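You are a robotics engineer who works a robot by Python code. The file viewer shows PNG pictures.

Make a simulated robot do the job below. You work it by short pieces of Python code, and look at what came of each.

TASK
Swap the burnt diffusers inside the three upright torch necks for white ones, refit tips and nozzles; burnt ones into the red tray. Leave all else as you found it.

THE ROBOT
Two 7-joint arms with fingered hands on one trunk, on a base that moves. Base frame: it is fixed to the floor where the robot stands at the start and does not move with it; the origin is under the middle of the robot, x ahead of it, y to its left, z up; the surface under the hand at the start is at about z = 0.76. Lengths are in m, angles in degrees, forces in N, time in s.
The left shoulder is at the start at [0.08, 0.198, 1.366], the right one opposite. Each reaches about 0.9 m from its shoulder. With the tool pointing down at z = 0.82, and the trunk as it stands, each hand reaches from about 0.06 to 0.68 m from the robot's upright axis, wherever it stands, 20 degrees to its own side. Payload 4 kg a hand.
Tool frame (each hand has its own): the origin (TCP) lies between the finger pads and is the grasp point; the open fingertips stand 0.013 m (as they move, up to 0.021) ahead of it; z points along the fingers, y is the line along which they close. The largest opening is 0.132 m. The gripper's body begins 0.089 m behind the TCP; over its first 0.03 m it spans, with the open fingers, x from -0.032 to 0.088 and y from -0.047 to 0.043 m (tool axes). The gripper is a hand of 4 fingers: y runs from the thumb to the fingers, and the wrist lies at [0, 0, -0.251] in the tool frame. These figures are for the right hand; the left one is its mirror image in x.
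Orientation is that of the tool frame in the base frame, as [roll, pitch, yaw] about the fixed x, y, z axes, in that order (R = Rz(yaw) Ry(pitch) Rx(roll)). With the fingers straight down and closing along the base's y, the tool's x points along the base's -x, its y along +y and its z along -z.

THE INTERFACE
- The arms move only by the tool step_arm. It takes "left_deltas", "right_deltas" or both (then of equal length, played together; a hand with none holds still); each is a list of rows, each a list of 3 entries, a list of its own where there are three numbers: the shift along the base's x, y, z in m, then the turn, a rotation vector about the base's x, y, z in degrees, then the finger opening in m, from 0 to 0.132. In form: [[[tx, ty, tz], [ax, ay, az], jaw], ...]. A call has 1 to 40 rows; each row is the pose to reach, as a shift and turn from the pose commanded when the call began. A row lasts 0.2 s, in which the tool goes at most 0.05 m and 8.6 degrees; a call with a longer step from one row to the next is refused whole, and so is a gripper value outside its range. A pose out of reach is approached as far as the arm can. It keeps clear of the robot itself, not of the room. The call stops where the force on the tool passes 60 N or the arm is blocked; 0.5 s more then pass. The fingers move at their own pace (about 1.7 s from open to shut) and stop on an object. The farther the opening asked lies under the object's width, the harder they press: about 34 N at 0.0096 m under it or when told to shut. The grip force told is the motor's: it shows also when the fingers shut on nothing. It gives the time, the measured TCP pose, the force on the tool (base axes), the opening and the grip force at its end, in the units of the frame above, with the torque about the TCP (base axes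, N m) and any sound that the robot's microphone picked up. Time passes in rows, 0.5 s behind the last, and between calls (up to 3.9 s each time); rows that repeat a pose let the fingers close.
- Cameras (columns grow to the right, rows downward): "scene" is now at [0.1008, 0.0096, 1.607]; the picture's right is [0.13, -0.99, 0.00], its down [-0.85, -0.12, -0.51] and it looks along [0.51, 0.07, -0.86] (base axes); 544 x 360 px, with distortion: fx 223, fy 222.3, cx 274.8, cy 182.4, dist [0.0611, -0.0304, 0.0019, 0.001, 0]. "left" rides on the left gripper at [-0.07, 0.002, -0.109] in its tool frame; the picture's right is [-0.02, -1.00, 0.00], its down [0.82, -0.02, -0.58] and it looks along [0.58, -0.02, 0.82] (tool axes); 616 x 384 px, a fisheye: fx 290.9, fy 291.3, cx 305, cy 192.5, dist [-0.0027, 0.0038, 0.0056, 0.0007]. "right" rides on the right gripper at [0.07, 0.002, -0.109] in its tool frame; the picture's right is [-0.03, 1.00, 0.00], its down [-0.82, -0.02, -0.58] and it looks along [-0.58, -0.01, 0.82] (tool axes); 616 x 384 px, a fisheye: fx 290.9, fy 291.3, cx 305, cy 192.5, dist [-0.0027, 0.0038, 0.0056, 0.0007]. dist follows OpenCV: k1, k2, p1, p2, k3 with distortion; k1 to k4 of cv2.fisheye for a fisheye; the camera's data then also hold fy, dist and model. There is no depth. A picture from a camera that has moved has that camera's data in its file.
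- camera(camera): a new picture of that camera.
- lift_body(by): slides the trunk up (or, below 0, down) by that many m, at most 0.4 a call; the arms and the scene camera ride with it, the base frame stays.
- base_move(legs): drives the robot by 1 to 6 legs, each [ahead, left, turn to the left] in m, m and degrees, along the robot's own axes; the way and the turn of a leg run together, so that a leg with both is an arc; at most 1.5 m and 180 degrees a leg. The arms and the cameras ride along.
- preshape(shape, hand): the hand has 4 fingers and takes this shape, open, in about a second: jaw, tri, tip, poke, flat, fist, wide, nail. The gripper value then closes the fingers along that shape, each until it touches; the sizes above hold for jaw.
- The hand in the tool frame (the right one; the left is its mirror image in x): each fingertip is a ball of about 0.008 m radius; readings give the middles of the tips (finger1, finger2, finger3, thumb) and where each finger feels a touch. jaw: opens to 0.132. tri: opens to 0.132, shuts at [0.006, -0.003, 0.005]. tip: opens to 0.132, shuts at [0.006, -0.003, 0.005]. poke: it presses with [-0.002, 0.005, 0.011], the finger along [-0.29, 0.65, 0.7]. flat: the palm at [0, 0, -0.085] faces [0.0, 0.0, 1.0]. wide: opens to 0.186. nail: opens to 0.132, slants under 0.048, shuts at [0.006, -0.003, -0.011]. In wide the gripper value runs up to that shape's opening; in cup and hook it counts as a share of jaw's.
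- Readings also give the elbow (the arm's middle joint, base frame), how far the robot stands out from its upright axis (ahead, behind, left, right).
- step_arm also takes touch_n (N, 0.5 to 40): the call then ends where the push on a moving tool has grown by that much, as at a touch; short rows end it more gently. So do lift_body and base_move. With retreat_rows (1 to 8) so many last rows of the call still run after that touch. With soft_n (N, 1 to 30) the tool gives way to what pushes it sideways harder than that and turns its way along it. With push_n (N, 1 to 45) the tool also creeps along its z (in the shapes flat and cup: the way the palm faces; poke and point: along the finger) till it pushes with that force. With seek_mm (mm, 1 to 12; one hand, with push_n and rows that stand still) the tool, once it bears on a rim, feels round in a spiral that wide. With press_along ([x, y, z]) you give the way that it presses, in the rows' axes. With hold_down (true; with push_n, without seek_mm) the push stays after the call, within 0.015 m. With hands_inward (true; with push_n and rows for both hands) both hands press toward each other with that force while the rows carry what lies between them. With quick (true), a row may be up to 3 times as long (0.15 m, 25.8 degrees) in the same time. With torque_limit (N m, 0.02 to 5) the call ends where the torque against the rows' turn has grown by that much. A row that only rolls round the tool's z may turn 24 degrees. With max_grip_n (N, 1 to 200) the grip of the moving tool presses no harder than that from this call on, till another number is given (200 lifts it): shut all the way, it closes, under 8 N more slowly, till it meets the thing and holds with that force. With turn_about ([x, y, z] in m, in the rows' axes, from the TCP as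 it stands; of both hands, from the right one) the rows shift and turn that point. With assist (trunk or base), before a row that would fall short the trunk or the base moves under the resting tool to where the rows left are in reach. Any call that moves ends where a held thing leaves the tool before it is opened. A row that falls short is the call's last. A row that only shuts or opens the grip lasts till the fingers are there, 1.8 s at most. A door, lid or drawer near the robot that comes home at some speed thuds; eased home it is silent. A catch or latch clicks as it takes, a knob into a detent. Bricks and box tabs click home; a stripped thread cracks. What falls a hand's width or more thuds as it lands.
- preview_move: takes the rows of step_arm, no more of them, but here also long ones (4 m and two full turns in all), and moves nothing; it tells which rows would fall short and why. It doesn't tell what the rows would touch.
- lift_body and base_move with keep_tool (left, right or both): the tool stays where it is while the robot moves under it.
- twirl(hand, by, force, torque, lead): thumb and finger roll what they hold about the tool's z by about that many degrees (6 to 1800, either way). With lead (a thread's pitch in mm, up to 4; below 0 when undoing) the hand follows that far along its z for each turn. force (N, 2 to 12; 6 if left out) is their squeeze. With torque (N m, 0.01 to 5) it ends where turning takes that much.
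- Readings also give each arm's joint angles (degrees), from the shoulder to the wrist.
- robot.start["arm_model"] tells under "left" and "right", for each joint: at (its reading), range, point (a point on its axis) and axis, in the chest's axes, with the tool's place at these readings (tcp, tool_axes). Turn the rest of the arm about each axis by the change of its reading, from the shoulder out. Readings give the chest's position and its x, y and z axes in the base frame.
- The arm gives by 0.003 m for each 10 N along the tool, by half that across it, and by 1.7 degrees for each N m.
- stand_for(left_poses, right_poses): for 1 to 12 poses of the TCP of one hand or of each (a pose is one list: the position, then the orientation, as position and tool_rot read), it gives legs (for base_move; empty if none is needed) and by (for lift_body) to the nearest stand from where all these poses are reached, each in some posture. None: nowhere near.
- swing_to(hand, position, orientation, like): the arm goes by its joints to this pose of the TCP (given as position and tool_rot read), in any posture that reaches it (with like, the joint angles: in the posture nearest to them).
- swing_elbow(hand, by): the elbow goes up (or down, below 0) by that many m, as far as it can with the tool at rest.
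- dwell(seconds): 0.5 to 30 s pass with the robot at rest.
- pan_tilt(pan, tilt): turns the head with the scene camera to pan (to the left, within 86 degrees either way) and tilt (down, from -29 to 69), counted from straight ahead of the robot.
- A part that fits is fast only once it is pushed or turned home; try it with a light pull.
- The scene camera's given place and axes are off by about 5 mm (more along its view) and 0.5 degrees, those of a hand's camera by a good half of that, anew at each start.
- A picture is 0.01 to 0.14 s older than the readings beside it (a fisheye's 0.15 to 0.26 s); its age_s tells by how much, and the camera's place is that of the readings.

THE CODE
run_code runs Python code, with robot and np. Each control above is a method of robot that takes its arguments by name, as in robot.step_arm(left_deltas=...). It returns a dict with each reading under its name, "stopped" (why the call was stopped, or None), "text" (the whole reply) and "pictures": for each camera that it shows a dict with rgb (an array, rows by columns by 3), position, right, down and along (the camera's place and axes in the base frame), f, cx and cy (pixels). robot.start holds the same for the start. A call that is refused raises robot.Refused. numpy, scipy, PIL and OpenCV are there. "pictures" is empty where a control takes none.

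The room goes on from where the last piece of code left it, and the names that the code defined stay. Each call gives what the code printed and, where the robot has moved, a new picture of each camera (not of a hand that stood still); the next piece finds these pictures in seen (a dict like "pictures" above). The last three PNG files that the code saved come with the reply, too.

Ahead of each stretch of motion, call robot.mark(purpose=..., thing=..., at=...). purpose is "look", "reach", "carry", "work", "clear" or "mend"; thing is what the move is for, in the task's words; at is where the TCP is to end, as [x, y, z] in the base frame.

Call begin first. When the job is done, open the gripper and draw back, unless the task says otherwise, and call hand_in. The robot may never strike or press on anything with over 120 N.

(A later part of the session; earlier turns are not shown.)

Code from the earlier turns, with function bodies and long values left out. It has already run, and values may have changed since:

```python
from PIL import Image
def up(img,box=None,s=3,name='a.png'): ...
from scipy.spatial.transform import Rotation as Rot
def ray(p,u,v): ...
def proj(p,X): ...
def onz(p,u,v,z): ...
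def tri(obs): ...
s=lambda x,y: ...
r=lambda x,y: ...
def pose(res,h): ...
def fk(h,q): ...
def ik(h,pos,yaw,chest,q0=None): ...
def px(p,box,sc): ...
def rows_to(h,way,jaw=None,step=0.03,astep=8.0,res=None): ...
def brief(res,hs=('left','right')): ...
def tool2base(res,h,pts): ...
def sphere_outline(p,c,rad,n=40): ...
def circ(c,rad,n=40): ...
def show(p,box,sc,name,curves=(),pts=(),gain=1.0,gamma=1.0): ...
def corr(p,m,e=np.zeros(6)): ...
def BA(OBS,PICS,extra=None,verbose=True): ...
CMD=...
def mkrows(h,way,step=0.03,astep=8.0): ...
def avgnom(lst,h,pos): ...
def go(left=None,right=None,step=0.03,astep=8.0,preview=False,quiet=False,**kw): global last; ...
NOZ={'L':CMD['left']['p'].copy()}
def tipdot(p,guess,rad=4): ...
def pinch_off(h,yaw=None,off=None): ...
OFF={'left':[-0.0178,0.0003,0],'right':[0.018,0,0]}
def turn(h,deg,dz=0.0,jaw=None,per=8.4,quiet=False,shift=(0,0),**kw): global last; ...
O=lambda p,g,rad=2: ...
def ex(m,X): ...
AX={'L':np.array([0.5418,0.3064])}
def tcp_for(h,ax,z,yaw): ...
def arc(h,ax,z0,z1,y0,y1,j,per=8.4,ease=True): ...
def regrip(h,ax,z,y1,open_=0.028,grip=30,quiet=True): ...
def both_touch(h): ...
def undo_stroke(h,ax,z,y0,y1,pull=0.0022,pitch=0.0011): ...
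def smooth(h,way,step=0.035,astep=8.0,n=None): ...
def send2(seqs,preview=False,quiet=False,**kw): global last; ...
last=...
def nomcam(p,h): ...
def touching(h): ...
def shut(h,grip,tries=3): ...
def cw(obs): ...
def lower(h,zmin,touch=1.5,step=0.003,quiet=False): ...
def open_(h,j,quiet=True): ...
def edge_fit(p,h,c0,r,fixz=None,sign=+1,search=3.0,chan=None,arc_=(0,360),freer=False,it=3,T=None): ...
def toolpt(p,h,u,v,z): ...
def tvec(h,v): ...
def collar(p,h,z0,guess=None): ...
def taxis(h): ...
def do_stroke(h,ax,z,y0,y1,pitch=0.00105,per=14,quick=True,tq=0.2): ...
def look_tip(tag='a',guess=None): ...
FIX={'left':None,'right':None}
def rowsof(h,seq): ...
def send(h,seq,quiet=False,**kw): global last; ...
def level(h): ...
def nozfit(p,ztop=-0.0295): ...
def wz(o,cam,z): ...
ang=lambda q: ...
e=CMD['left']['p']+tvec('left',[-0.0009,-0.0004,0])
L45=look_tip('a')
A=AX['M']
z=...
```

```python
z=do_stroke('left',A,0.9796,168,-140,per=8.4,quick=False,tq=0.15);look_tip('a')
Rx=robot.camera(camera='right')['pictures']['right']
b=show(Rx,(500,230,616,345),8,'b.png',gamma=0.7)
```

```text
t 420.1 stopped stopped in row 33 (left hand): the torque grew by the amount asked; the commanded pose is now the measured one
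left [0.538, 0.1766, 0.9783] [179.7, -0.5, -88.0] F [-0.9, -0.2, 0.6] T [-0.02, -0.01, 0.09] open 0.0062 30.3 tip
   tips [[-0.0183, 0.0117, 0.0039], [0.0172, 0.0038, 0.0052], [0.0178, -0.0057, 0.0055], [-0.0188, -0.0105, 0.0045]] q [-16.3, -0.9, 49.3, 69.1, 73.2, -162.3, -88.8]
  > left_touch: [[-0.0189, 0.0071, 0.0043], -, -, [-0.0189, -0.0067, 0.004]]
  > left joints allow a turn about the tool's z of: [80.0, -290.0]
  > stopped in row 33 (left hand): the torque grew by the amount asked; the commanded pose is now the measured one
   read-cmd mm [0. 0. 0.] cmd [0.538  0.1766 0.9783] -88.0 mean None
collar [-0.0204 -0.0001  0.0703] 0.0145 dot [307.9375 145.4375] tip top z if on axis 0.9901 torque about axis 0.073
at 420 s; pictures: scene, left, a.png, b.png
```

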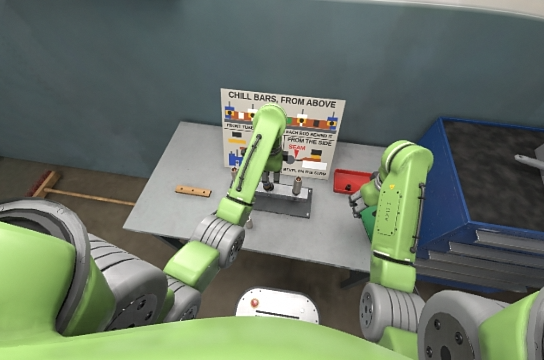

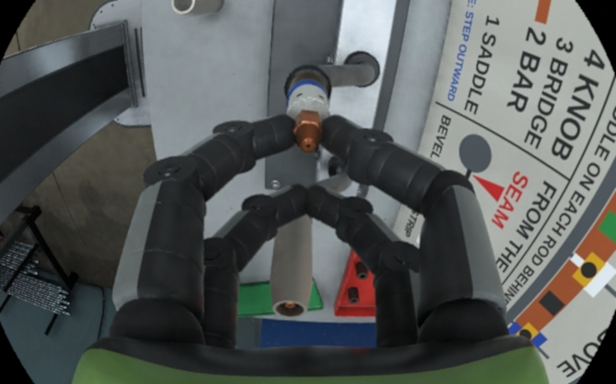

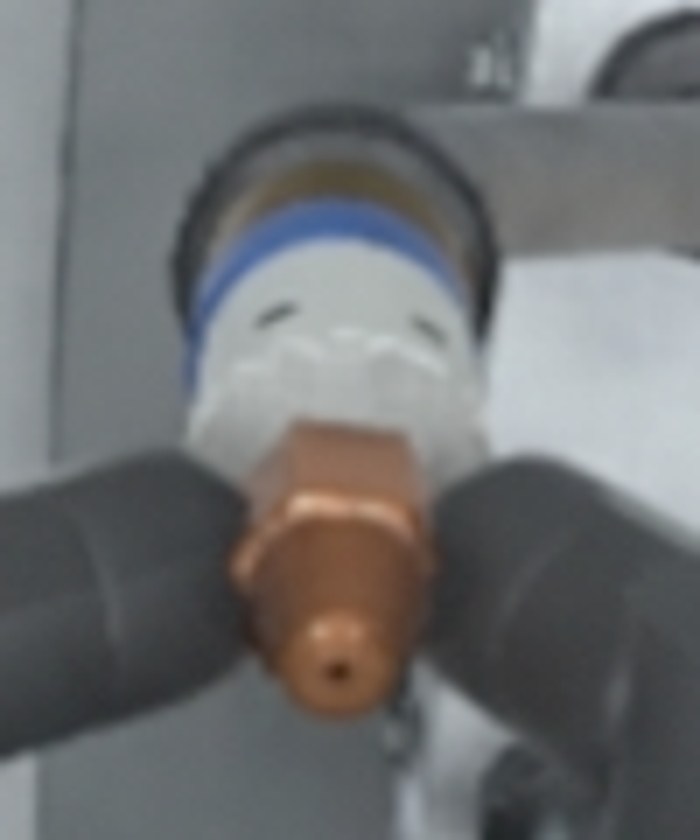

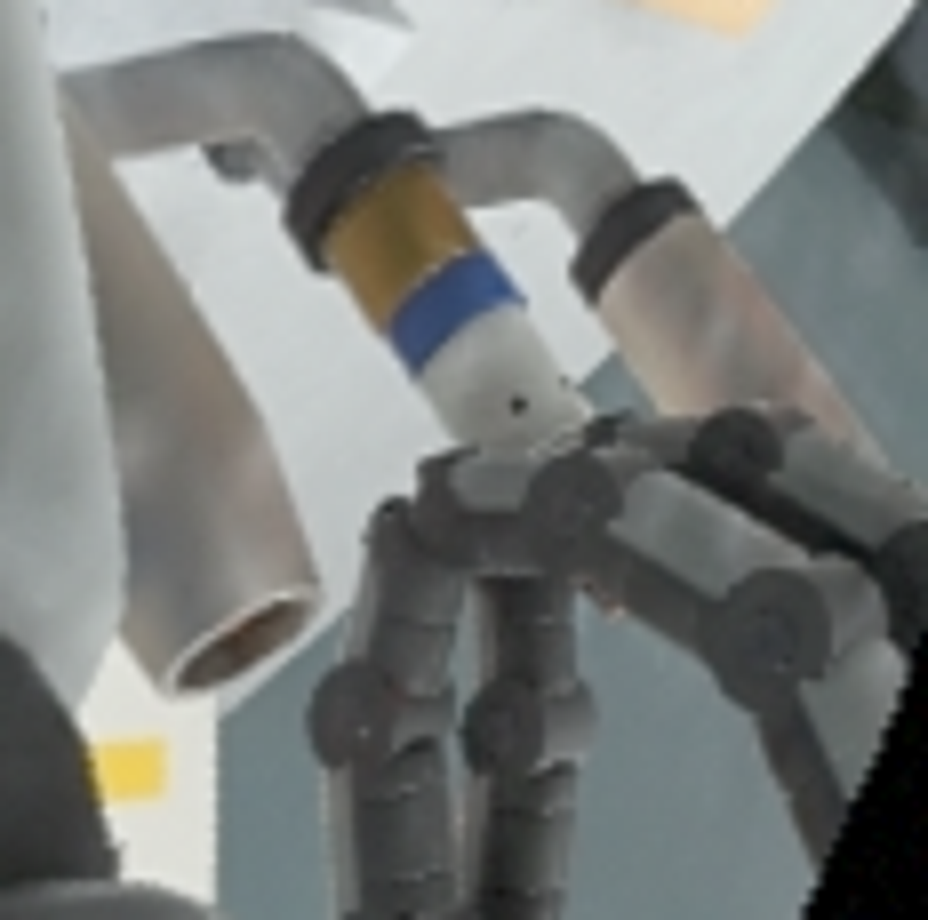

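```python
OFF['left']=[-0.0200,0,0];c=CMD['left'];ax=(c['p']+pinch_off('left'))[:2];y0=c['yaw'];z=c['p'][2]
seq=arc('left',ax,z,z,y0,y0-12,0.0,per=3,ease=False)
send('left',seq+[seq[-1]],torque_limit=0.15);look_tip('a')
```

```text
t 421.4 stopped stopped in row 3 (left hand): the torque grew by the amount asked; the commanded pose is now the measured one
left [0.5367, 0.1761, 0.9776] [179.6, -0.7, -94.2] F [0.1, -1.1, -0.1] T [0.02, 0.09, 0.13] open 0.0067 29.4 tip
   tips [[-0.0183, 0.0117, 0.0039], [0.0172, 0.0038, 0.0052], [0.0178, -0.0057, 0.0055], [-0.0188, -0.0105, 0.0045]] q [-16.2, -1.0, 48.9, 70.0, 75.3, -164.2, -93.1]
  > left_touch: [[-0.0199, 0.0076, 0.0063], -, -, [-0.0196, -0.0075, 0.0041]]
  > left joints allow a turn about the tool's z of: [70.0, -290.0]
  > stopped in row 3 (left hand): the torque grew by the amount asked; the commanded pose is now the measured one
   read-cmd mm [0. 0. 0.] cmd [0.5367 0.1761 0.9776] -94.19999999999999 mean None
collar [-0.0211 -0.0005  0.0696] 0.0145 dot [308.3125 144.4375] tip top z if on axis 0.9899 torque about axis 0.134
at 421 s; pictures: scene, left, a.png
```

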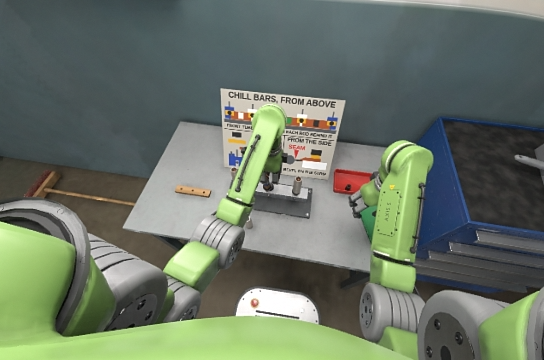

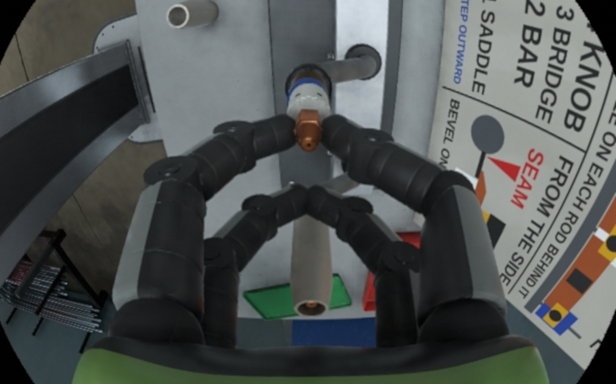

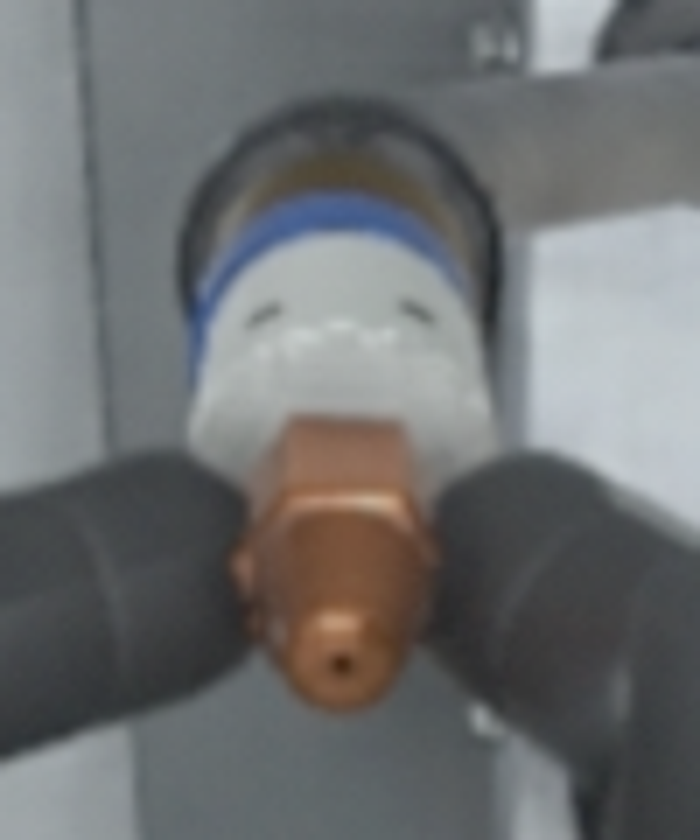

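```python
OFF['left']=[-0.0183,0.0002,0]
robot.mark(purpose='clear',thing='tip of the middle torch neck',at=[0.537,0.177,1.012])
open_('left',0.03,quiet=False)
CMD['left']['yaw']=last['left_tool_rot'][2];CMD['left']['p']=0.5*(CMD['left']['p']+np.array(last['left_position']))
p=CMD['left']['p'].copy();n=NOZ['M'];print(n,level('left'));FIX['left']=Rot.from_rotvec(FIX['left'].as_rotvec()*0.85)
sl=smooth('left',[(p+[0,0,0.034],None,None),([0.50,0.205,1.012],-65,0.036),([0.46,0.24,0.96],-30,0.042),([n[0],n[1],0.89],-4,0.046),([n[0],n[1],0.858],0,0.046)],step=0.025)
if last['left_opening']>0.024 and send2({'left':sl},preview=True):
    robot.mark(purpose='reach',thing='nozzle of the middle torch neck',at=[n[0],n[1],0.858])
    send('left',sl+[sl[-1]])
    L46=robot.camera(camera='left')['pictures']['left'];TL=nomcam(L46,'left')
    Rx=robot.camera(camera='right')['pictures']['right']
    b=show(Rx,(500,230,616,345),8,'b.png',gamma=0.7)
    zt=last['left_position'][2]-0.8078-0.0295
    c,rr,e_=edge_fit(L46,'left',[-0.0185,0,zt],0.0087,fixz=zt,freer=True,sign=-1,search=6);print(c,rr,e_)
    show(L46,(250,40,370,180),7,'a.png',[proj(TL,circ(c,rr))],gamma=0.7)
```

```text
t 423.6 stopped None
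left [0.5347, 0.1757, 0.9769] [179.5, -0.5, -94.5] F [-1.0, 0.4, 0.4] T [0.02, 0.0, -0.01] open 0.0296 0.0 tip
   tips [[-0.0181, 0.0225, 0.0051], [0.0179, 0.023, 0.0058], [0.0176, -0.0229, 0.0043], [-0.0186, -0.0231, 0.0048]] q [-16.3, -1.1, 48.3, 70.7, 74.9, -164.0, -93.6]
  > left joints allow a turn about the tool's z of: [70.0, -290.0]
   read-cmd mm [-2.  -0.4 -0.7] cmd [0.5367 0.1761 0.9776] -94.19999999999999 mean [0.23, -0.33, 0.02]
[0.449  0.2555 0.8086] [ 0.4592 -0.5377  0.0022]
17 rows: ['every row is in reach']
t 427.6 stopped None
left [0.4494, 0.2558, 0.8574] [-179.9, 0.0, 0.3] F [0.4, -0.3, 0.3] T [0.01, 0.0, 0.02] open 0.043 0.0 tip
   tips [[-0.0182, 0.03, 0.0044], [0.0182, 0.0297, 0.0059], [0.019, -0.0303, 0.004], [-0.0182, -0.0299, 0.0052]] q [-7.8, -33.9, 64.6, 66.3, 40.6, -119.7, -41.2]
  > left joints allow a turn about the tool's z of: [140.0, -220.0]
   read-cmd mm [ 0.4  0.3 -0.6] cmd [0.449  0.2555 0.858 ] 0.0 mean None
[-0.0185 -0.      0.0201] 0.008843169048296738 0.11965553863594583
at 428 s; pictures: scene, left, b.png, a.png
```

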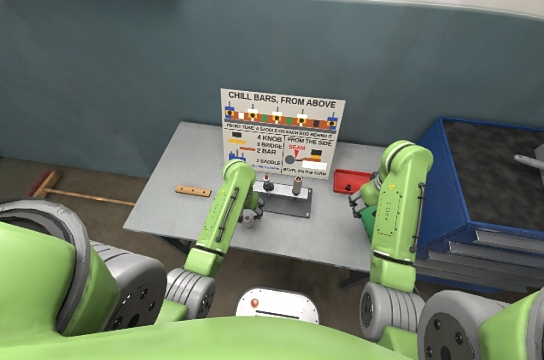

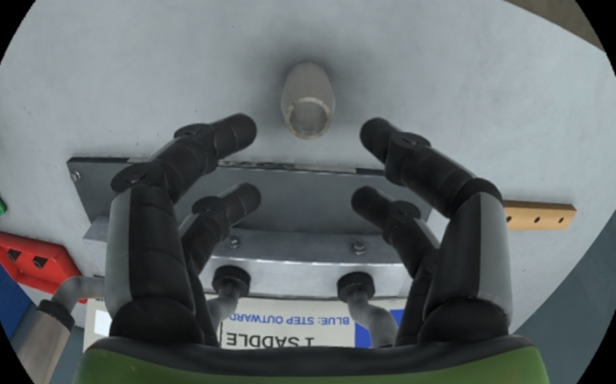

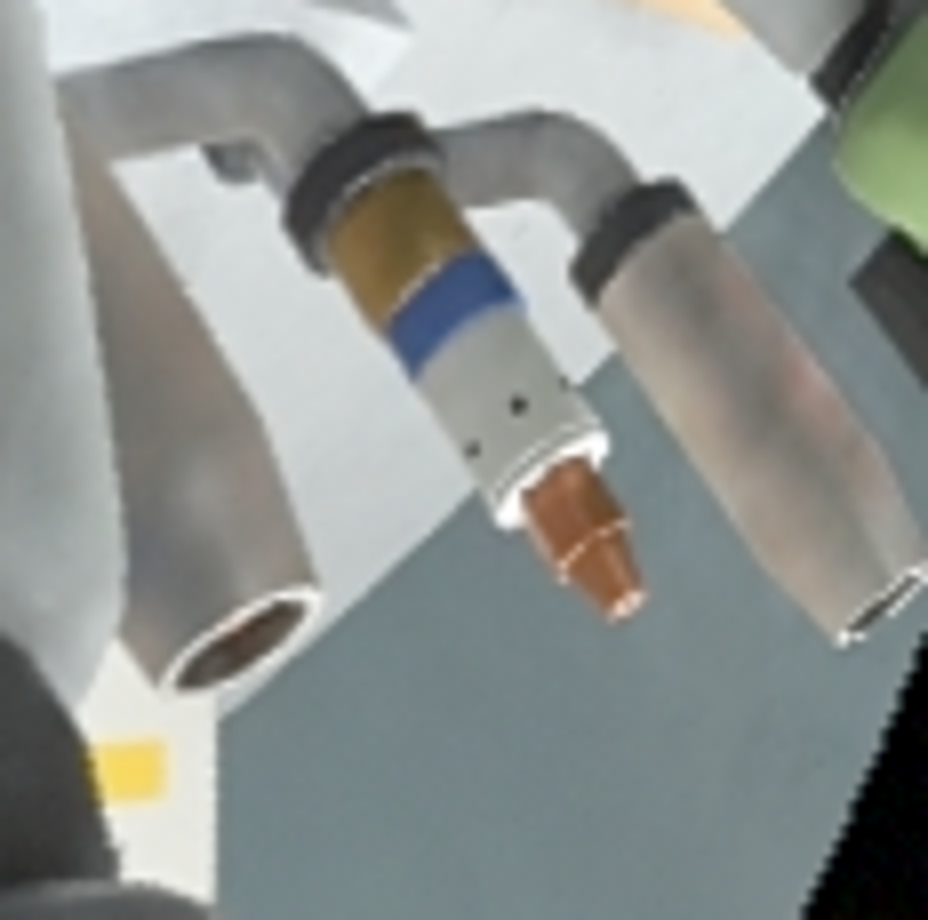

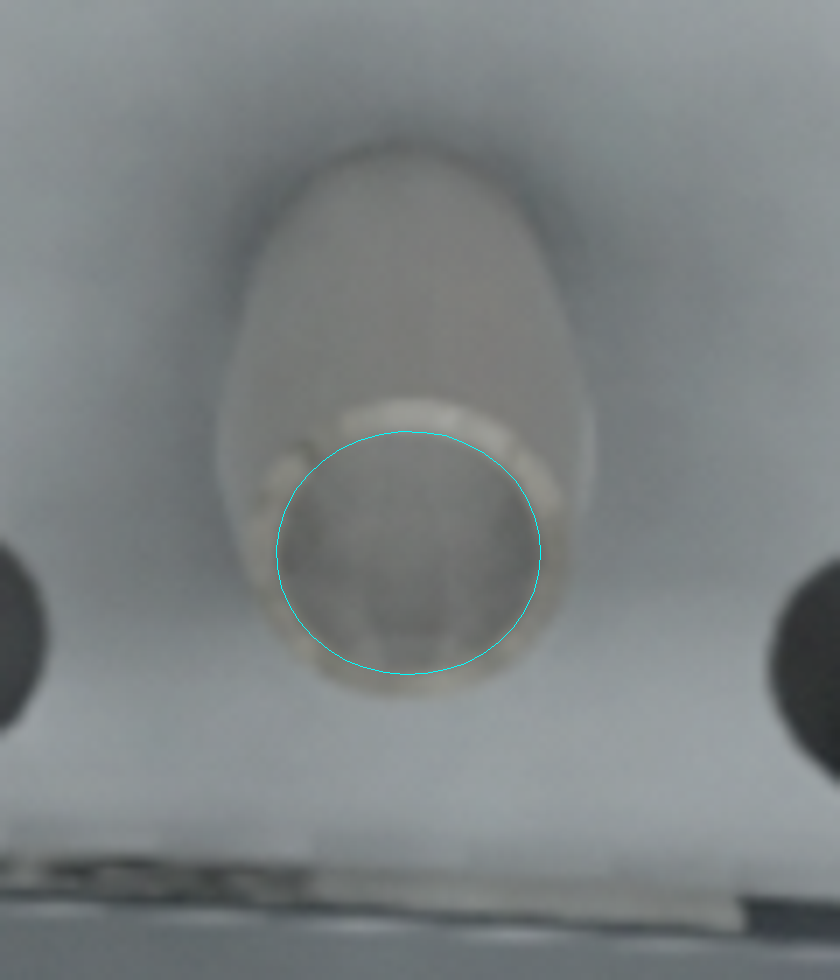

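```python
e=CMD['left']['p']+[0.0004,0.0002,0];e[2]=0.8085
send('left',[(e+[0,0,dz],0,j) for dz,j in[(0.04,0.046),(0.025,0.044),(0.012,0.042),(0.004,0.04),(0.001,0.038),(0,0.036)]]+[(e,0,0.0)]*2,max_grip_n=30,quiet=True)
ok=touching('left') or shut('left',30)
brief(last,('left',))
hov=np.array([A[0]+0.0190,A[1]+0.0004,1.048])
sl=smooth('left',[(e+[0,0,0.05],None,None),([0.455,0.245,0.96],None,None),([0.483,0.228,1.035],None,None),([0.528,0.206,1.056],None,None),(hov+[0,0,0.006],None,None),(hov,None,None)],step=0.028)
if ok and send2({'left':sl},preview=True):
    robot.mark(purpose='carry',thing='nozzle of the middle torch neck',at=hov.tolist())
    send('left',sl+[sl[-1]]*2)
    L47=robot.camera(camera='left')['pictures']['left']
    ci,ri,cb,e1,e2=nozfit(L47);print('mouth',ci,ri,'bottom',cb,e1,e2)
    cc,rc,e_=collar(L47,'left',last['left_position'][2]);print('collar',cc,rc,e_)
    show(L47,(260,40,360,215),6,'a.png',[proj(TL,circ(ci,ri)),proj(TL,circ(cb,0.0137)),proj(TL,circ(cc,rc))],gamma=0.7)
    Rx=robot.camera(camera='right')['pictures']['right']
    b=show(Rx,(510,230,616,384),7,'b.png',gamma=0.7)
```

```text
t 431.3 stopped None
left [0.4505, 0.2549, 0.8082] [-179.9, 0.1, 0.2] F [0.0, -0.7, -0.1] T [0.01, 0.0, 0.02] open 0.0149 13.4 tip
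   tips [[-0.0179, 0.0206, 0.0045], [0.0173, 0.005, 0.0065], [0.0181, -0.0076, 0.0046], [-0.018, -0.0203, 0.0049]] q [-7.8, -30.4, 58.7, 60.7, 34.5, -108.2, -47.4]
  > left_touch: [[-0.02, 0.0154, 0.0053], -, -, [-0.0205, -0.0138, 0.0059]]
  > left joints allow a turn about the tool's z of: [130.0, -220.0]
   mean [0.01, -0.26, 0.08]
t 431.3 stopped None
left [0.4505, 0.2549, 0.8082] [-179.9, 0.1, 0.2] F [0.0, -0.7, -0.1] T [0.01, 0.0, 0.02] open 0.0149 13.4 tip
   tips [[-0.0179, 0.0206, 0.0045], [0.0173, 0.005, 0.0065], [0.0181, -0.0076, 0.0046], [-0.018, -0.0203, 0.0049]] q [-7.8, -30.4, 58.7, 60.7, 34.5, -108.2, -47.4]
  > left_touch: [[-0.02, 0.0154, 0.0053], -, -, [-0.0205, -0.0138, 0.0059]]
  > left joints allow a turn about the tool's z of: [130.0, -220.0]
15 rows: ['every row is in reach']
t 434.9 stopped None
left [0.5557, 0.1974, 1.048] [-179.9, 0.1, 0.2] F [0.0, 0.0, -1.1] T [-0.01, -0.04, 0.0] open 0.014 30.1 tip
   tips [[-0.0175, 0.0194, 0.0038], [0.0176, 0.0042, 0.0052], [0.0176, -0.0048, 0.004], [-0.0177, -0.0169, 0.0043]] q [-13.5, -5.8, 81.4, 39.8, 65.8, -154.9, -10.4]
  > left_touch: [[-0.0202, 0.0147, 0.0043], -, -, [-0.019, -0.0133, 0.0037]]
  > left joints allow a turn about the tool's z of: [170.0, -190.0]
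   read-cmd mm [-0.6  1.2  0. ] cmd [0.5563 0.1962 1.048 ] 0.0 mean [-0.34, 0.36, -0.61]
mouth [-0.0214  0.0008 -0.0295] 0.00890041627553053 bottom [-0.0216  0.0006  0.0505] 0.03665470209398115 0.15103840012198716
collar [-0.0181  0.0006  0.14  ] 0.01482373398396547 0.10033369664012348
at 435 s; pictures: scene, left, a.png, b.png
```

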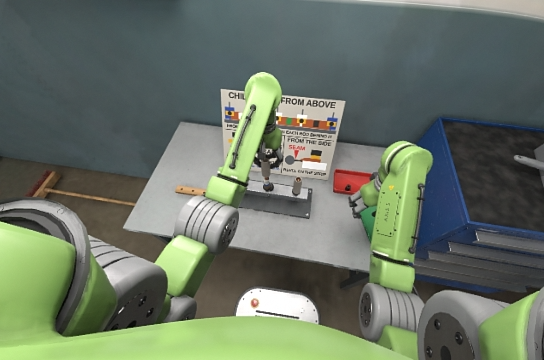

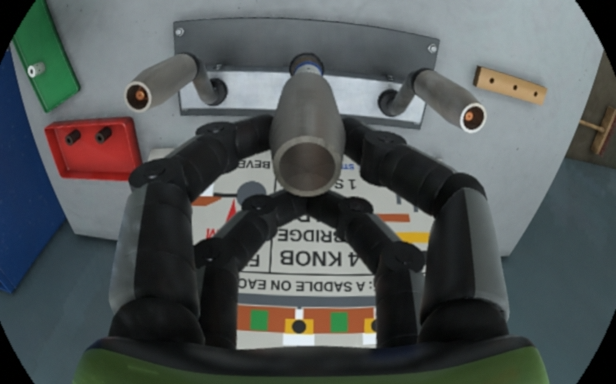

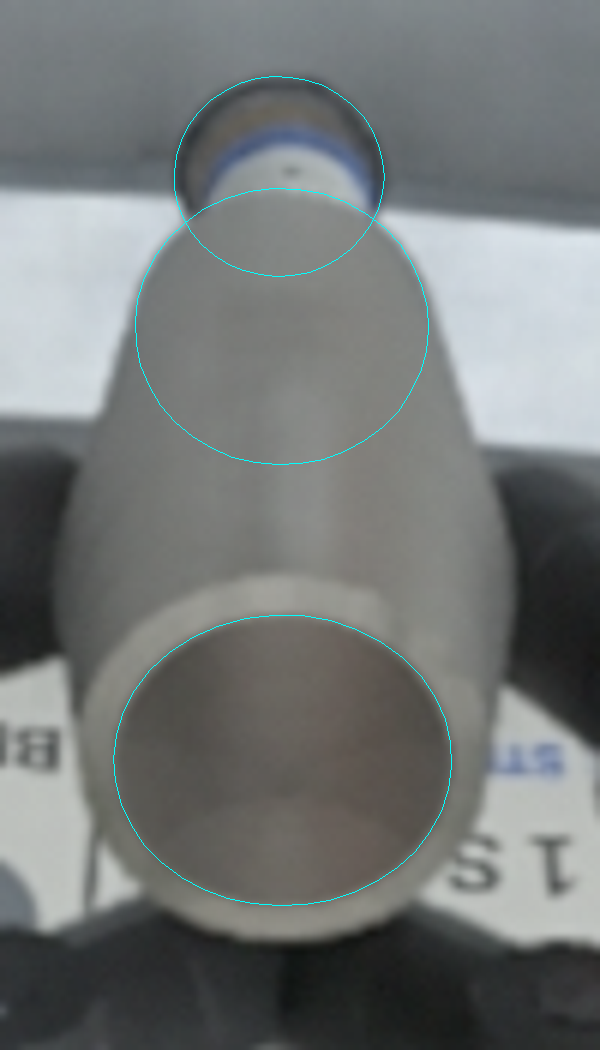

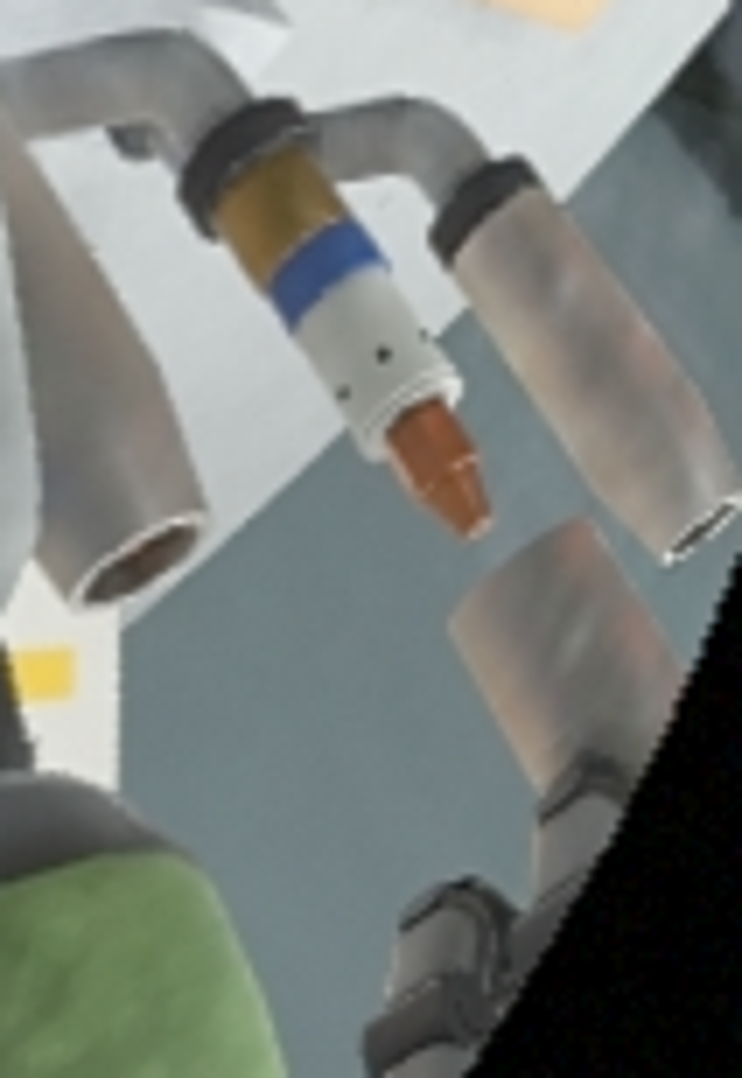

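```python
P=np.array([0.5596,0.1962,1.048])
robot.mark(purpose='carry',thing='middle nozzle',at=[0.5596,0.1962,0.96])
r=send('left',[(np.array([P[0],P[1],z]),0,0.0) for z in (1.046,1.041,1.036,1.033)],touch_n=4)
p=robot.camera(camera='left')['pictures']['left'];z0=last['left_position'][2]
ci,ri,cb,e1,e2=nozfit(p);cc,rc,e3=collar(p,'left',z0)
print('mouth',ci,ri,'bottom',cb,'collar',cc,rc,e1,e2,e3)
T=nomcam(p,'left');show(p,(250,50,370,220),6,'a.png',[proj(T,circ(ci,ri)),proj(T,circ(cb,0.0137)),proj(T,circ(cc,rc))],gamma=0.7)
```

```text
t 436.2 stopped None
left [0.5609, 0.1967, 1.0333] [-179.9, 0.1, 0.2] F [0.4, 0.1, -1.5] T [0.01, -0.01, 0.02] open 0.014 29.9 tip
   tips [[-0.0175, 0.0194, 0.0038], [0.0176, 0.0042, 0.0052], [0.0176, -0.0048, 0.004], [-0.0177, -0.0169, 0.0043]] q [-13.4, -6.5, 82.4, 36.3, 59.2, -147.0, -17.1]
  > left_touch: [[-0.0207, 0.0153, 0.0035], -, -, [-0.0186, -0.0127, 0.0034]]
  > left joints allow a turn about the tool's z of: [170.0, -190.0]
   read-cmd mm [1.3 0.5 0.3] cmd [0.5596 0.1962 1.033 ] 0 mean None
mouth [-0.0214  0.0008 -0.0295] 0.008908898206158937 bottom [-0.0217  0.0006  0.0505] collar [-0.0222  0.0014  0.1253] 0.014551965627402151 0.035875498893268236 0.11014557863916834 0.09671996275892758
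at 436 s; pictures: scene, left, a.png
```

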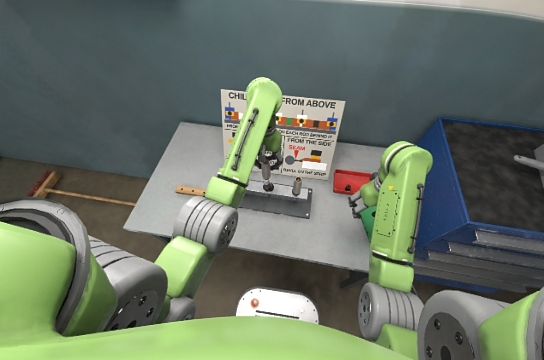

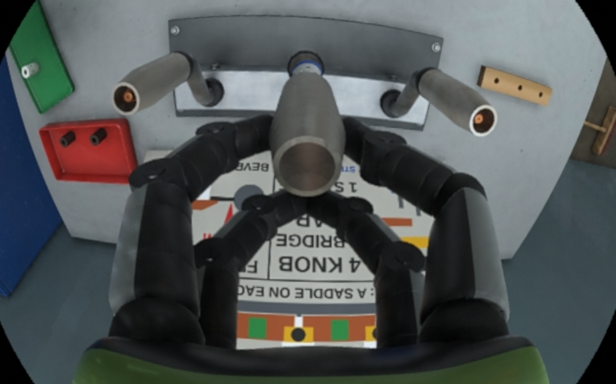

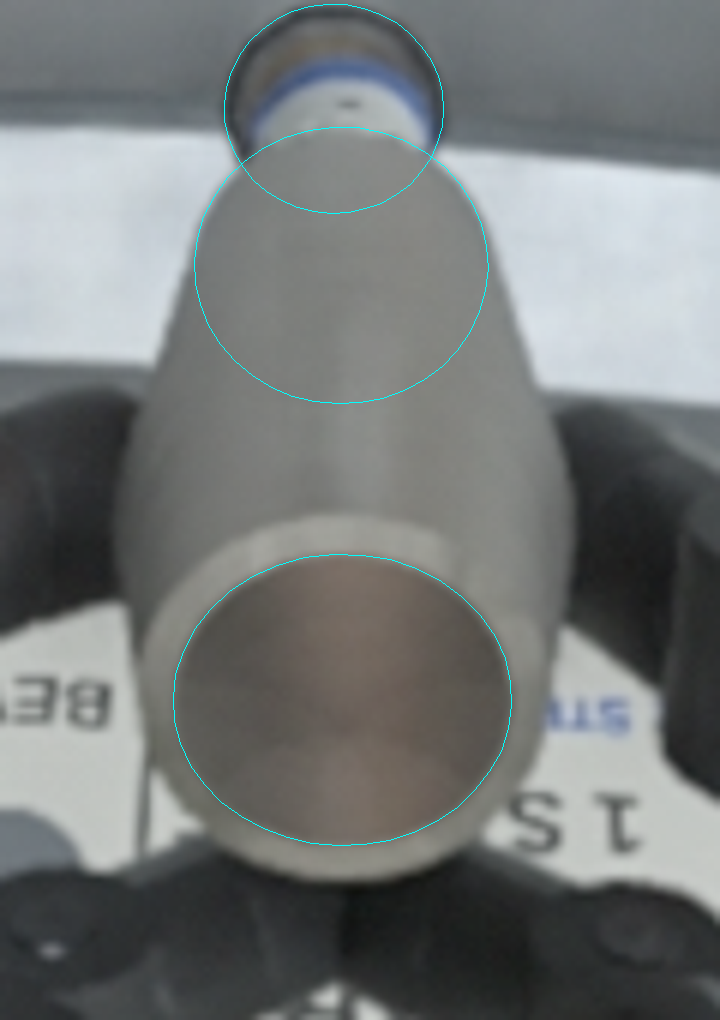

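```python
P=np.array([0.5594,0.1957,0])
zs=[1.028,1.022]+list(np.arange(1.017,0.955,-0.005))
r=send('left',[(np.array([P[0],P[1],z]),0,0.0) for z in zs],touch_n=4)
```

```text
t 439.7 stopped stopped in row 15 (left hand): the force on the tool changed by as much as was asked; the commanded pose now lies on the row's line, as far along as the tool got
left [0.5603, 0.1964, 0.9687] [-179.9, 0.1, 0.2] F [0.6, 1.1, -4.2] T [0.01, -0.12, 0.03] open 0.0145 30.2 tip
   tips [[-0.0175, 0.0194, 0.0038], [0.0176, 0.0042, 0.0052], [0.0176, -0.0048, 0.004], [-0.019, -0.0163, 0.0041]] q [-13.5, -7.1, 71.0, 42.8, 50.6, -135.7, -25.6]
  > left_touch: [[-0.0199, 0.0138, 0.0043], -, -, [-0.021, -0.0131, 0.0037]]
  > left joints allow a turn about the tool's z of: [170.0, -210.0]
  > stopped in row 15 (left hand): the force on the tool changed by as much as was asked; the commanded pose now lies on the row's line, as far along as the tool got
   read-cmd mm [0.9 0.7 0. ] cmd [0.5594 0.1957 0.9687] 0 mean None
at 440 s; pictures: scene, left
```

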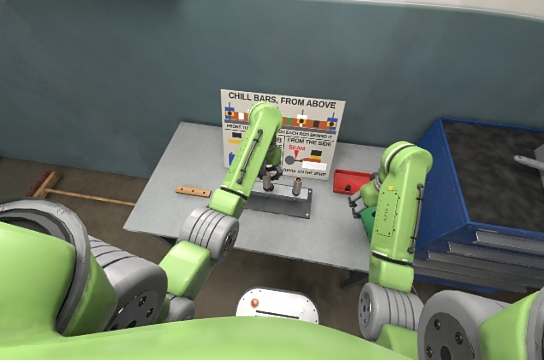

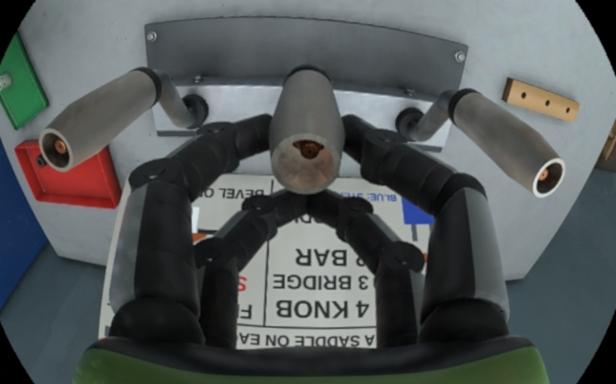

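```python
robot.mark(purpose='work',thing='press the middle nozzle home',at=[0.5594,0.1957,0.96])
r=send('left',[(np.array([P[0],P[1],z]),0,0.0) for z in np.arange(0.9665,0.9515,-0.002)],touch_n=24)
print(r['text'])
```

```text
t 441.6 stopped None
left [0.5604, 0.1955, 0.9624] [-180.0, 0.0, 0.1] F [1.0, 0.6, 13.0] T [0.05, 0.24, -0.03] open 0.0145 29.8 tip
   tips [[-0.0178, 0.0189, 0.0042], [0.0176, 0.0042, 0.0052], [0.0176, -0.0048, 0.004], [-0.0175, -0.0159, 0.0043]] q [-13.4, -6.2, 69.2, 42.7, 49.6, -134.0, -26.8]
  > left_touch: [[-0.0203, 0.0134, 0.0033], -, -, [-0.0192, -0.0129, 0.0044]]
  > left joints allow a turn about the tool's z of: [170.0, -210.0]
   read-cmd mm [ 1.  -0.2  9.9] cmd [0.5594 0.1957 0.9525] 0 mean None
time_s: 441.6
left_position: [0.5604, 0.1955, 0.9624]
left_tool_rot: [-180.0, 0.0, 0.1]
left_ft_force: [1.0, 0.6, 13.0]
left_ft_torque: [0.05, 0.24, -0.03]
left_opening: 0.0145
left_finger_force: 29.8
left_shape: tip
left_fingertips: [[-0.0178, 0.0189, 0.0042], [0.0176, 0.0042, 0.0052], [0.0176, -0.0048, 0.004], [-0.0175, -0.0159, 0.0043]]
left_touch: [[-0.0203, 0.0134, 0.0033], -, -, [-0.0192, -0.0129, 0.0044]]
left_joint angles: [-13.4, -6.2, 69.2, 42.7, 49.6, -134.0, -26.8]
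left_elbow: [0.2643, 0.2646, 1.1685]
right_position: [0.4602, -0.1287, 0.9766]
right_tool_rot: [-179.8, 0.1, -165.2]
right_ft_force: [-0.3, 0.3, -0.5]
right_ft_torque: [-0.01, 0.01, -0.01]
right_opening: 0.0328
right_finger_force: 0.1
right_shape: tip
right_fingertips: [[0.0174, 0.0255, 0.0046], [-0.0183, 0.0254, 0.005], [-0.018, -0.0248, 0.0048], [0.018, -0.0252, 0.0053]]
right_joint angles: [5.7, -32.3, 73.2, 74.0, 115.6, 152.9, 5.1]
right_elbow: [0.1641, -0.1005, 1.1326]
left joints allow a turn about the tool's z of: [170.0, -210.0]
trunk travel left (down, up): [-0.786, 0.054]
robot x, y, heading: [0.0406, 0.099, 0.1]
stands out: [0.579, 0.275, 0.279, 0.301]
chest position: [0.0424, 0.1015, 1.3764]
chest axes: [[1.0, 0.0, -0.0006], [0.0, 1.0, 0.0002], [0.0006, -0.0002, 1.0]]
head pan, tilt: [7.7, 59.3]
at 442 s; pictures: scene, left
```

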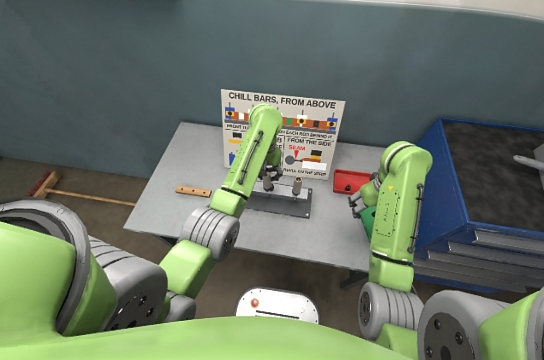

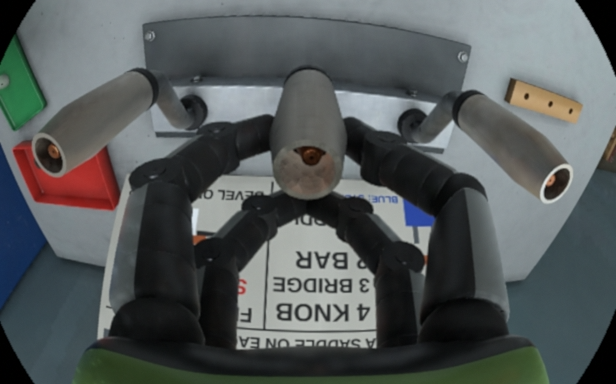

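```python
r=send('left',[(np.array([P[0],P[1],z]),0,0.0) for z in np.arange(0.951,0.9455,-0.0015)],touch_n=14)
p=robot.camera(camera='left')['pictures']['left']
show(p,(250,50,370,220),6,'a.png',gamma=0.7)
Rx=robot.camera(camera='right')['pictures']['right'];Image.fromarray(np.asarray(Rx['rgb'])).save('b.png')
```

```text
t 442.7 stopped None
left [0.5614, 0.1958, 0.9569] [-179.9, 0.0, 0.1] F [2.1, 2.3, 12.9] T [0.02, 0.26, -0.06] open 0.0148 30.1 tip
   tips [[-0.0184, 0.0176, 0.0032], [0.0176, 0.0042, 0.0052], [0.0176, -0.0048, 0.004], [-0.0181, -0.0181, 0.0038]] q [-13.4, -6.0, 68.3, 42.9, 48.8, -133.0, -27.5]
  > left_touch: [[-0.0198, 0.0133, 0.0024], -, -, [-0.018, -0.0133, 0.0045]]
  > left joints allow a turn about the tool's z of: [170.0, -210.0]
  > heard: snap
   read-cmd mm [ 2.   0.1 10.4] cmd [0.5594 0.1957 0.9465] 0 mean None
at 443 s; pictures: scene, left, a.png, b.png
```

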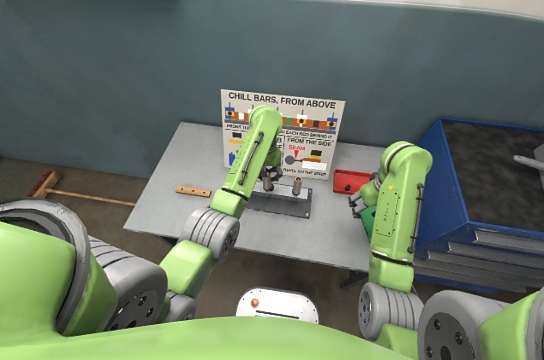

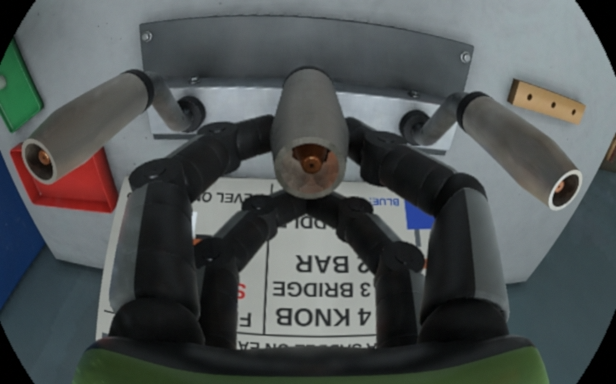

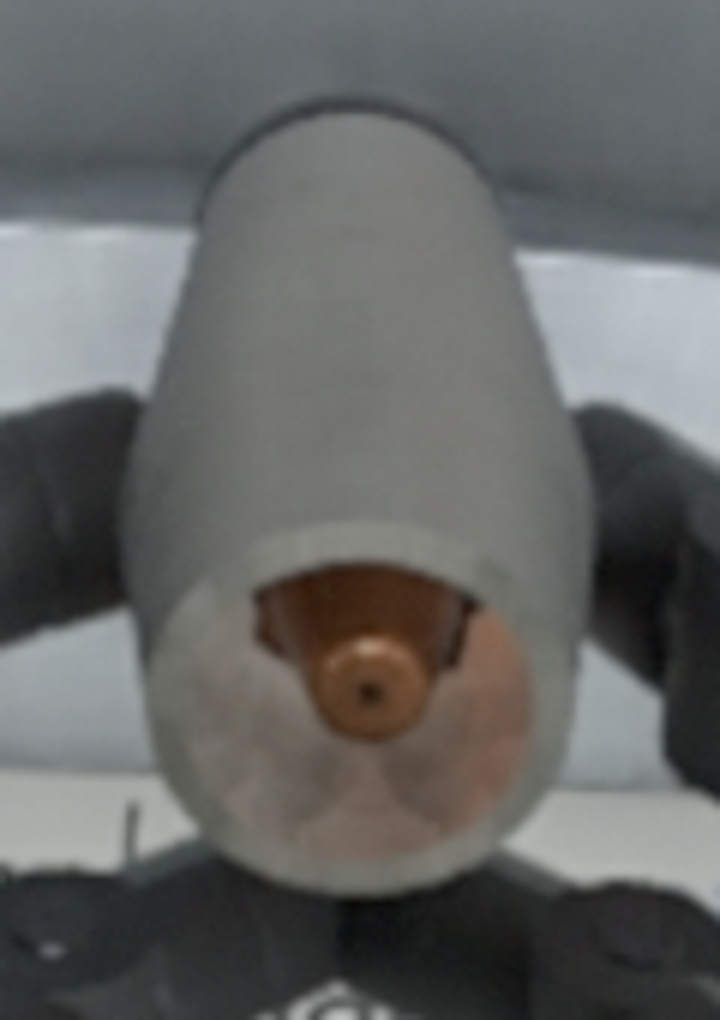

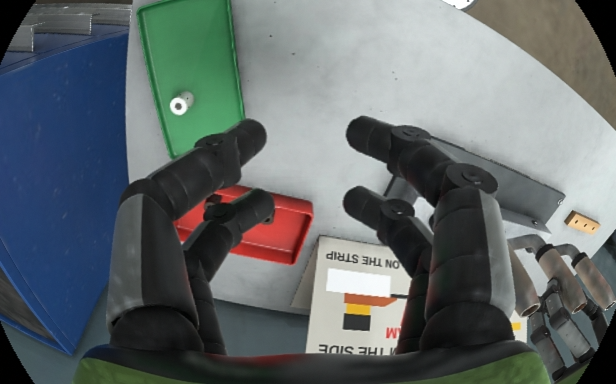

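```python
z0=last['left_position'][2]
for zt in (-0.032,-0.034,-0.036):
    co,ro,e=edge_fit(p,'left',toolpt(p,'left',311,168,zt),0.0106,fixz=zt,freer=True,sign=0,search=3,arc_=(-90,90))
    ci,ri,e1=edge_fit(p,'left',toolpt(p,'left',311,168,zt),0.0087,fixz=zt,freer=True,sign=0,search=3)
    print(zt,co,ro,e,ci,ri,e1)
uv=tipdot(p,(311,165),3);o,d=ray(nomcam(p,'left'),*uv);cc,rc,e3=collar(p,'left',z0,guess=(-0.022,0))
print('collar',cc,rc,uv,'tip z',z0-(o[2]+(ci[0]-o[0])/d[0]*d[2]))
robot.mark(purpose='work',thing='check the middle nozzle with a light pull',at=[0.5594,0.1957,0.959])
r=send('left',[(np.array([P[0],P[1],z]),0,0.0) for z in (0.951,0.956,0.9595,0.9595)])
```

```text
-0.032 [-0.022 -0.    -0.032] 0.01084063110692796 0.04738880199284433 [-0.0223  0.     -0.032 ] 0.008925589289695113 0.07675379503064954
-0.034 [-0.0232  0.     -0.034 ] 0.010554930202123596 0.050036226185812 [-0.0235  0.0001 -0.034 ] 0.008690660594892008 0.07242465785113403
-0.036 [-0.0244  0.0001 -0.036 ] 0.01027122506767824 0.04491023012259729 [-0.0247  0.0002 -0.036 ] 0.008459142002559109 0.07349722057472971
collar [-0.0234 -0.0003  0.0489] 0.015180080237661583 [311.0625 164.9375] tip z 0.9904234911277255
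t 443.6 stopped None
left [0.5607, 0.1961, 0.9577] [-179.9, 0.1, 0.2] F [3.0, 0.5, -6.9] T [0.01, -0.13, -0.02] open 0.0142 30.4 tip
   tips [[-0.0184, 0.0176, 0.0032], [0.0176, 0.0042, 0.0052], [0.0176, -0.0048, 0.004], [-0.0181, -0.0181, 0.0038]] q [-13.5, -6.8, 69.4, 42.9, 49.3, -133.7, -26.9]
  > left_touch: [[-0.0196, 0.0127, 0.0028], -, -, [-0.0188, -0.0123, 0.0045]]
  > left joints allow a turn about the tool's z of: [170.0, -210.0]
   read-cmd mm [ 1.3  0.4 -1.8] cmd [0.5594 0.1957 0.9595] 0 mean None
at 444 s; pictures: scene
```

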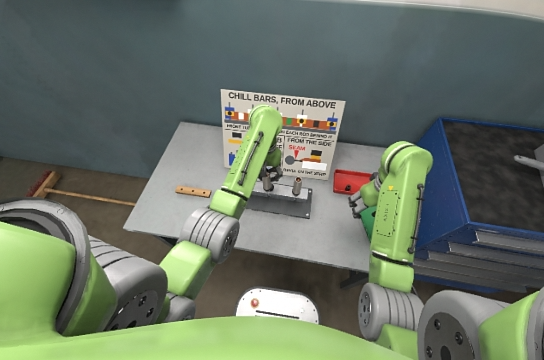

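```python
H=np.array([0.5526,0.0866,1.004])
def prev_left(seq):
    t=robot.preview_move(left_deltas=rowsof('left',seq))['text'];print(len(seq),[l for l in t.split('\n') if 'fingertips at' not in l])
prev_left([(np.array([P[0],P[1],1.012]),0,0.045),(H+[0,0,0.008],0,0.042),(np.array([H[0],H[1],0.96]),0,0.042)])
```

```text
3 ['every row is in reach']
at 444 s; pictures: scene
```

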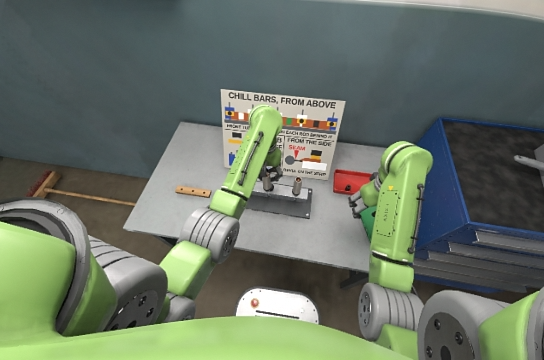

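```python
robot.mark(purpose='clear',thing='middle nozzle',at=[0.5594,0.1957,1.012])
send('left',[(np.array([P[0],P[1],0.9575]),0,0.045)],quiet=True)
robot.mark(purpose='reach',thing='right nozzle',at=[0.5526,0.0866,0.96])
seq=smooth('left',[([P[0],P[1],1.012],0,0.045),([P[0]-0.001,P[1]-0.015,1.022],0,0.044),([H[0],H[1]+0.012,1.022],0,0.042),([H[0],H[1],1.012],0,0.042),([H[0],H[1],1.004],0,0.042)],step=0.028)
for s in seq: print(np.round(s[0],4))
r=send('left',seq)
p=robot.camera(camera='left')['pictures']['left'];z0=last['left_position'][2]
zt=z0-0.991
uv=tipdot(p,tuple(proj(nomcam(p,'left'),np.array([[-0.0185,0,zt+0.0015]]))[0]),5);print('dot',uv,toolpt(p,'left',*uv,zt+0.0015))
co,ro,e=edge_fit(p,'left',toolpt(p,'left',*uv,zt+0.0015),0.0106,fixz=zt,freer=True,sign=0,search=3)
cc,rc,e3=collar(p,'left',z0,guess=co[:2]);print(co,ro,e,'collar',cc,rc,e3)
T=nomcam(p,'left');show(p,(250,30,370,200),6,'a.png',[proj(T,circ(co,ro)),proj(T,circ(cc,rc))],[uv],gamma=0.7)
```

```text
[0.5594 0.1957 0.9697]
[0.5594 0.1957 0.994 ]
[0.559  0.1904 1.0155]
[0.5575 0.1681 1.022 ]
[0.5558 0.1438 1.022 ]
[0.5541 0.1195 1.022 ]
[0.5526 0.096  1.0198]
[0.5526 0.0866 1.0108]
[0.5526 0.0866 1.0055]
[0.5526 0.0866 1.004 ]
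t 446.8 stopped None
left [0.5523, 0.0873, 1.0049] [-179.8, 0.1, 0.2] F [-0.4, 0.4, -0.1] T [0.0, 0.01, 0.0] open 0.0429 0.2 tip
   tips [[-0.0176, 0.029, 0.0053], [0.0187, 0.0291, 0.0048], [0.018, -0.0286, 0.006], [-0.0187, -0.0291, 0.0045]] q [-26.5, 1.9, 74.2, 30.8, 51.2, -136.5, -12.0]
  > left joints allow a turn about the tool's z of: [180.0, -190.0]
   read-cmd mm [-0.3  0.7  0.9] cmd [0.5526 0.0866 1.004 ] 0.0 mean None
dot [307.0625 117.6875] [-0.0209  0.0005  0.0154]
[-0.0217  0.0006  0.0139] 0.009281148835210197 0.2348753073653486 collar [-0.0197  0.0009  0.0969] 0.015310908403034125 0.08902326973639438
at 447 s; pictures: scene, left, a.png
```

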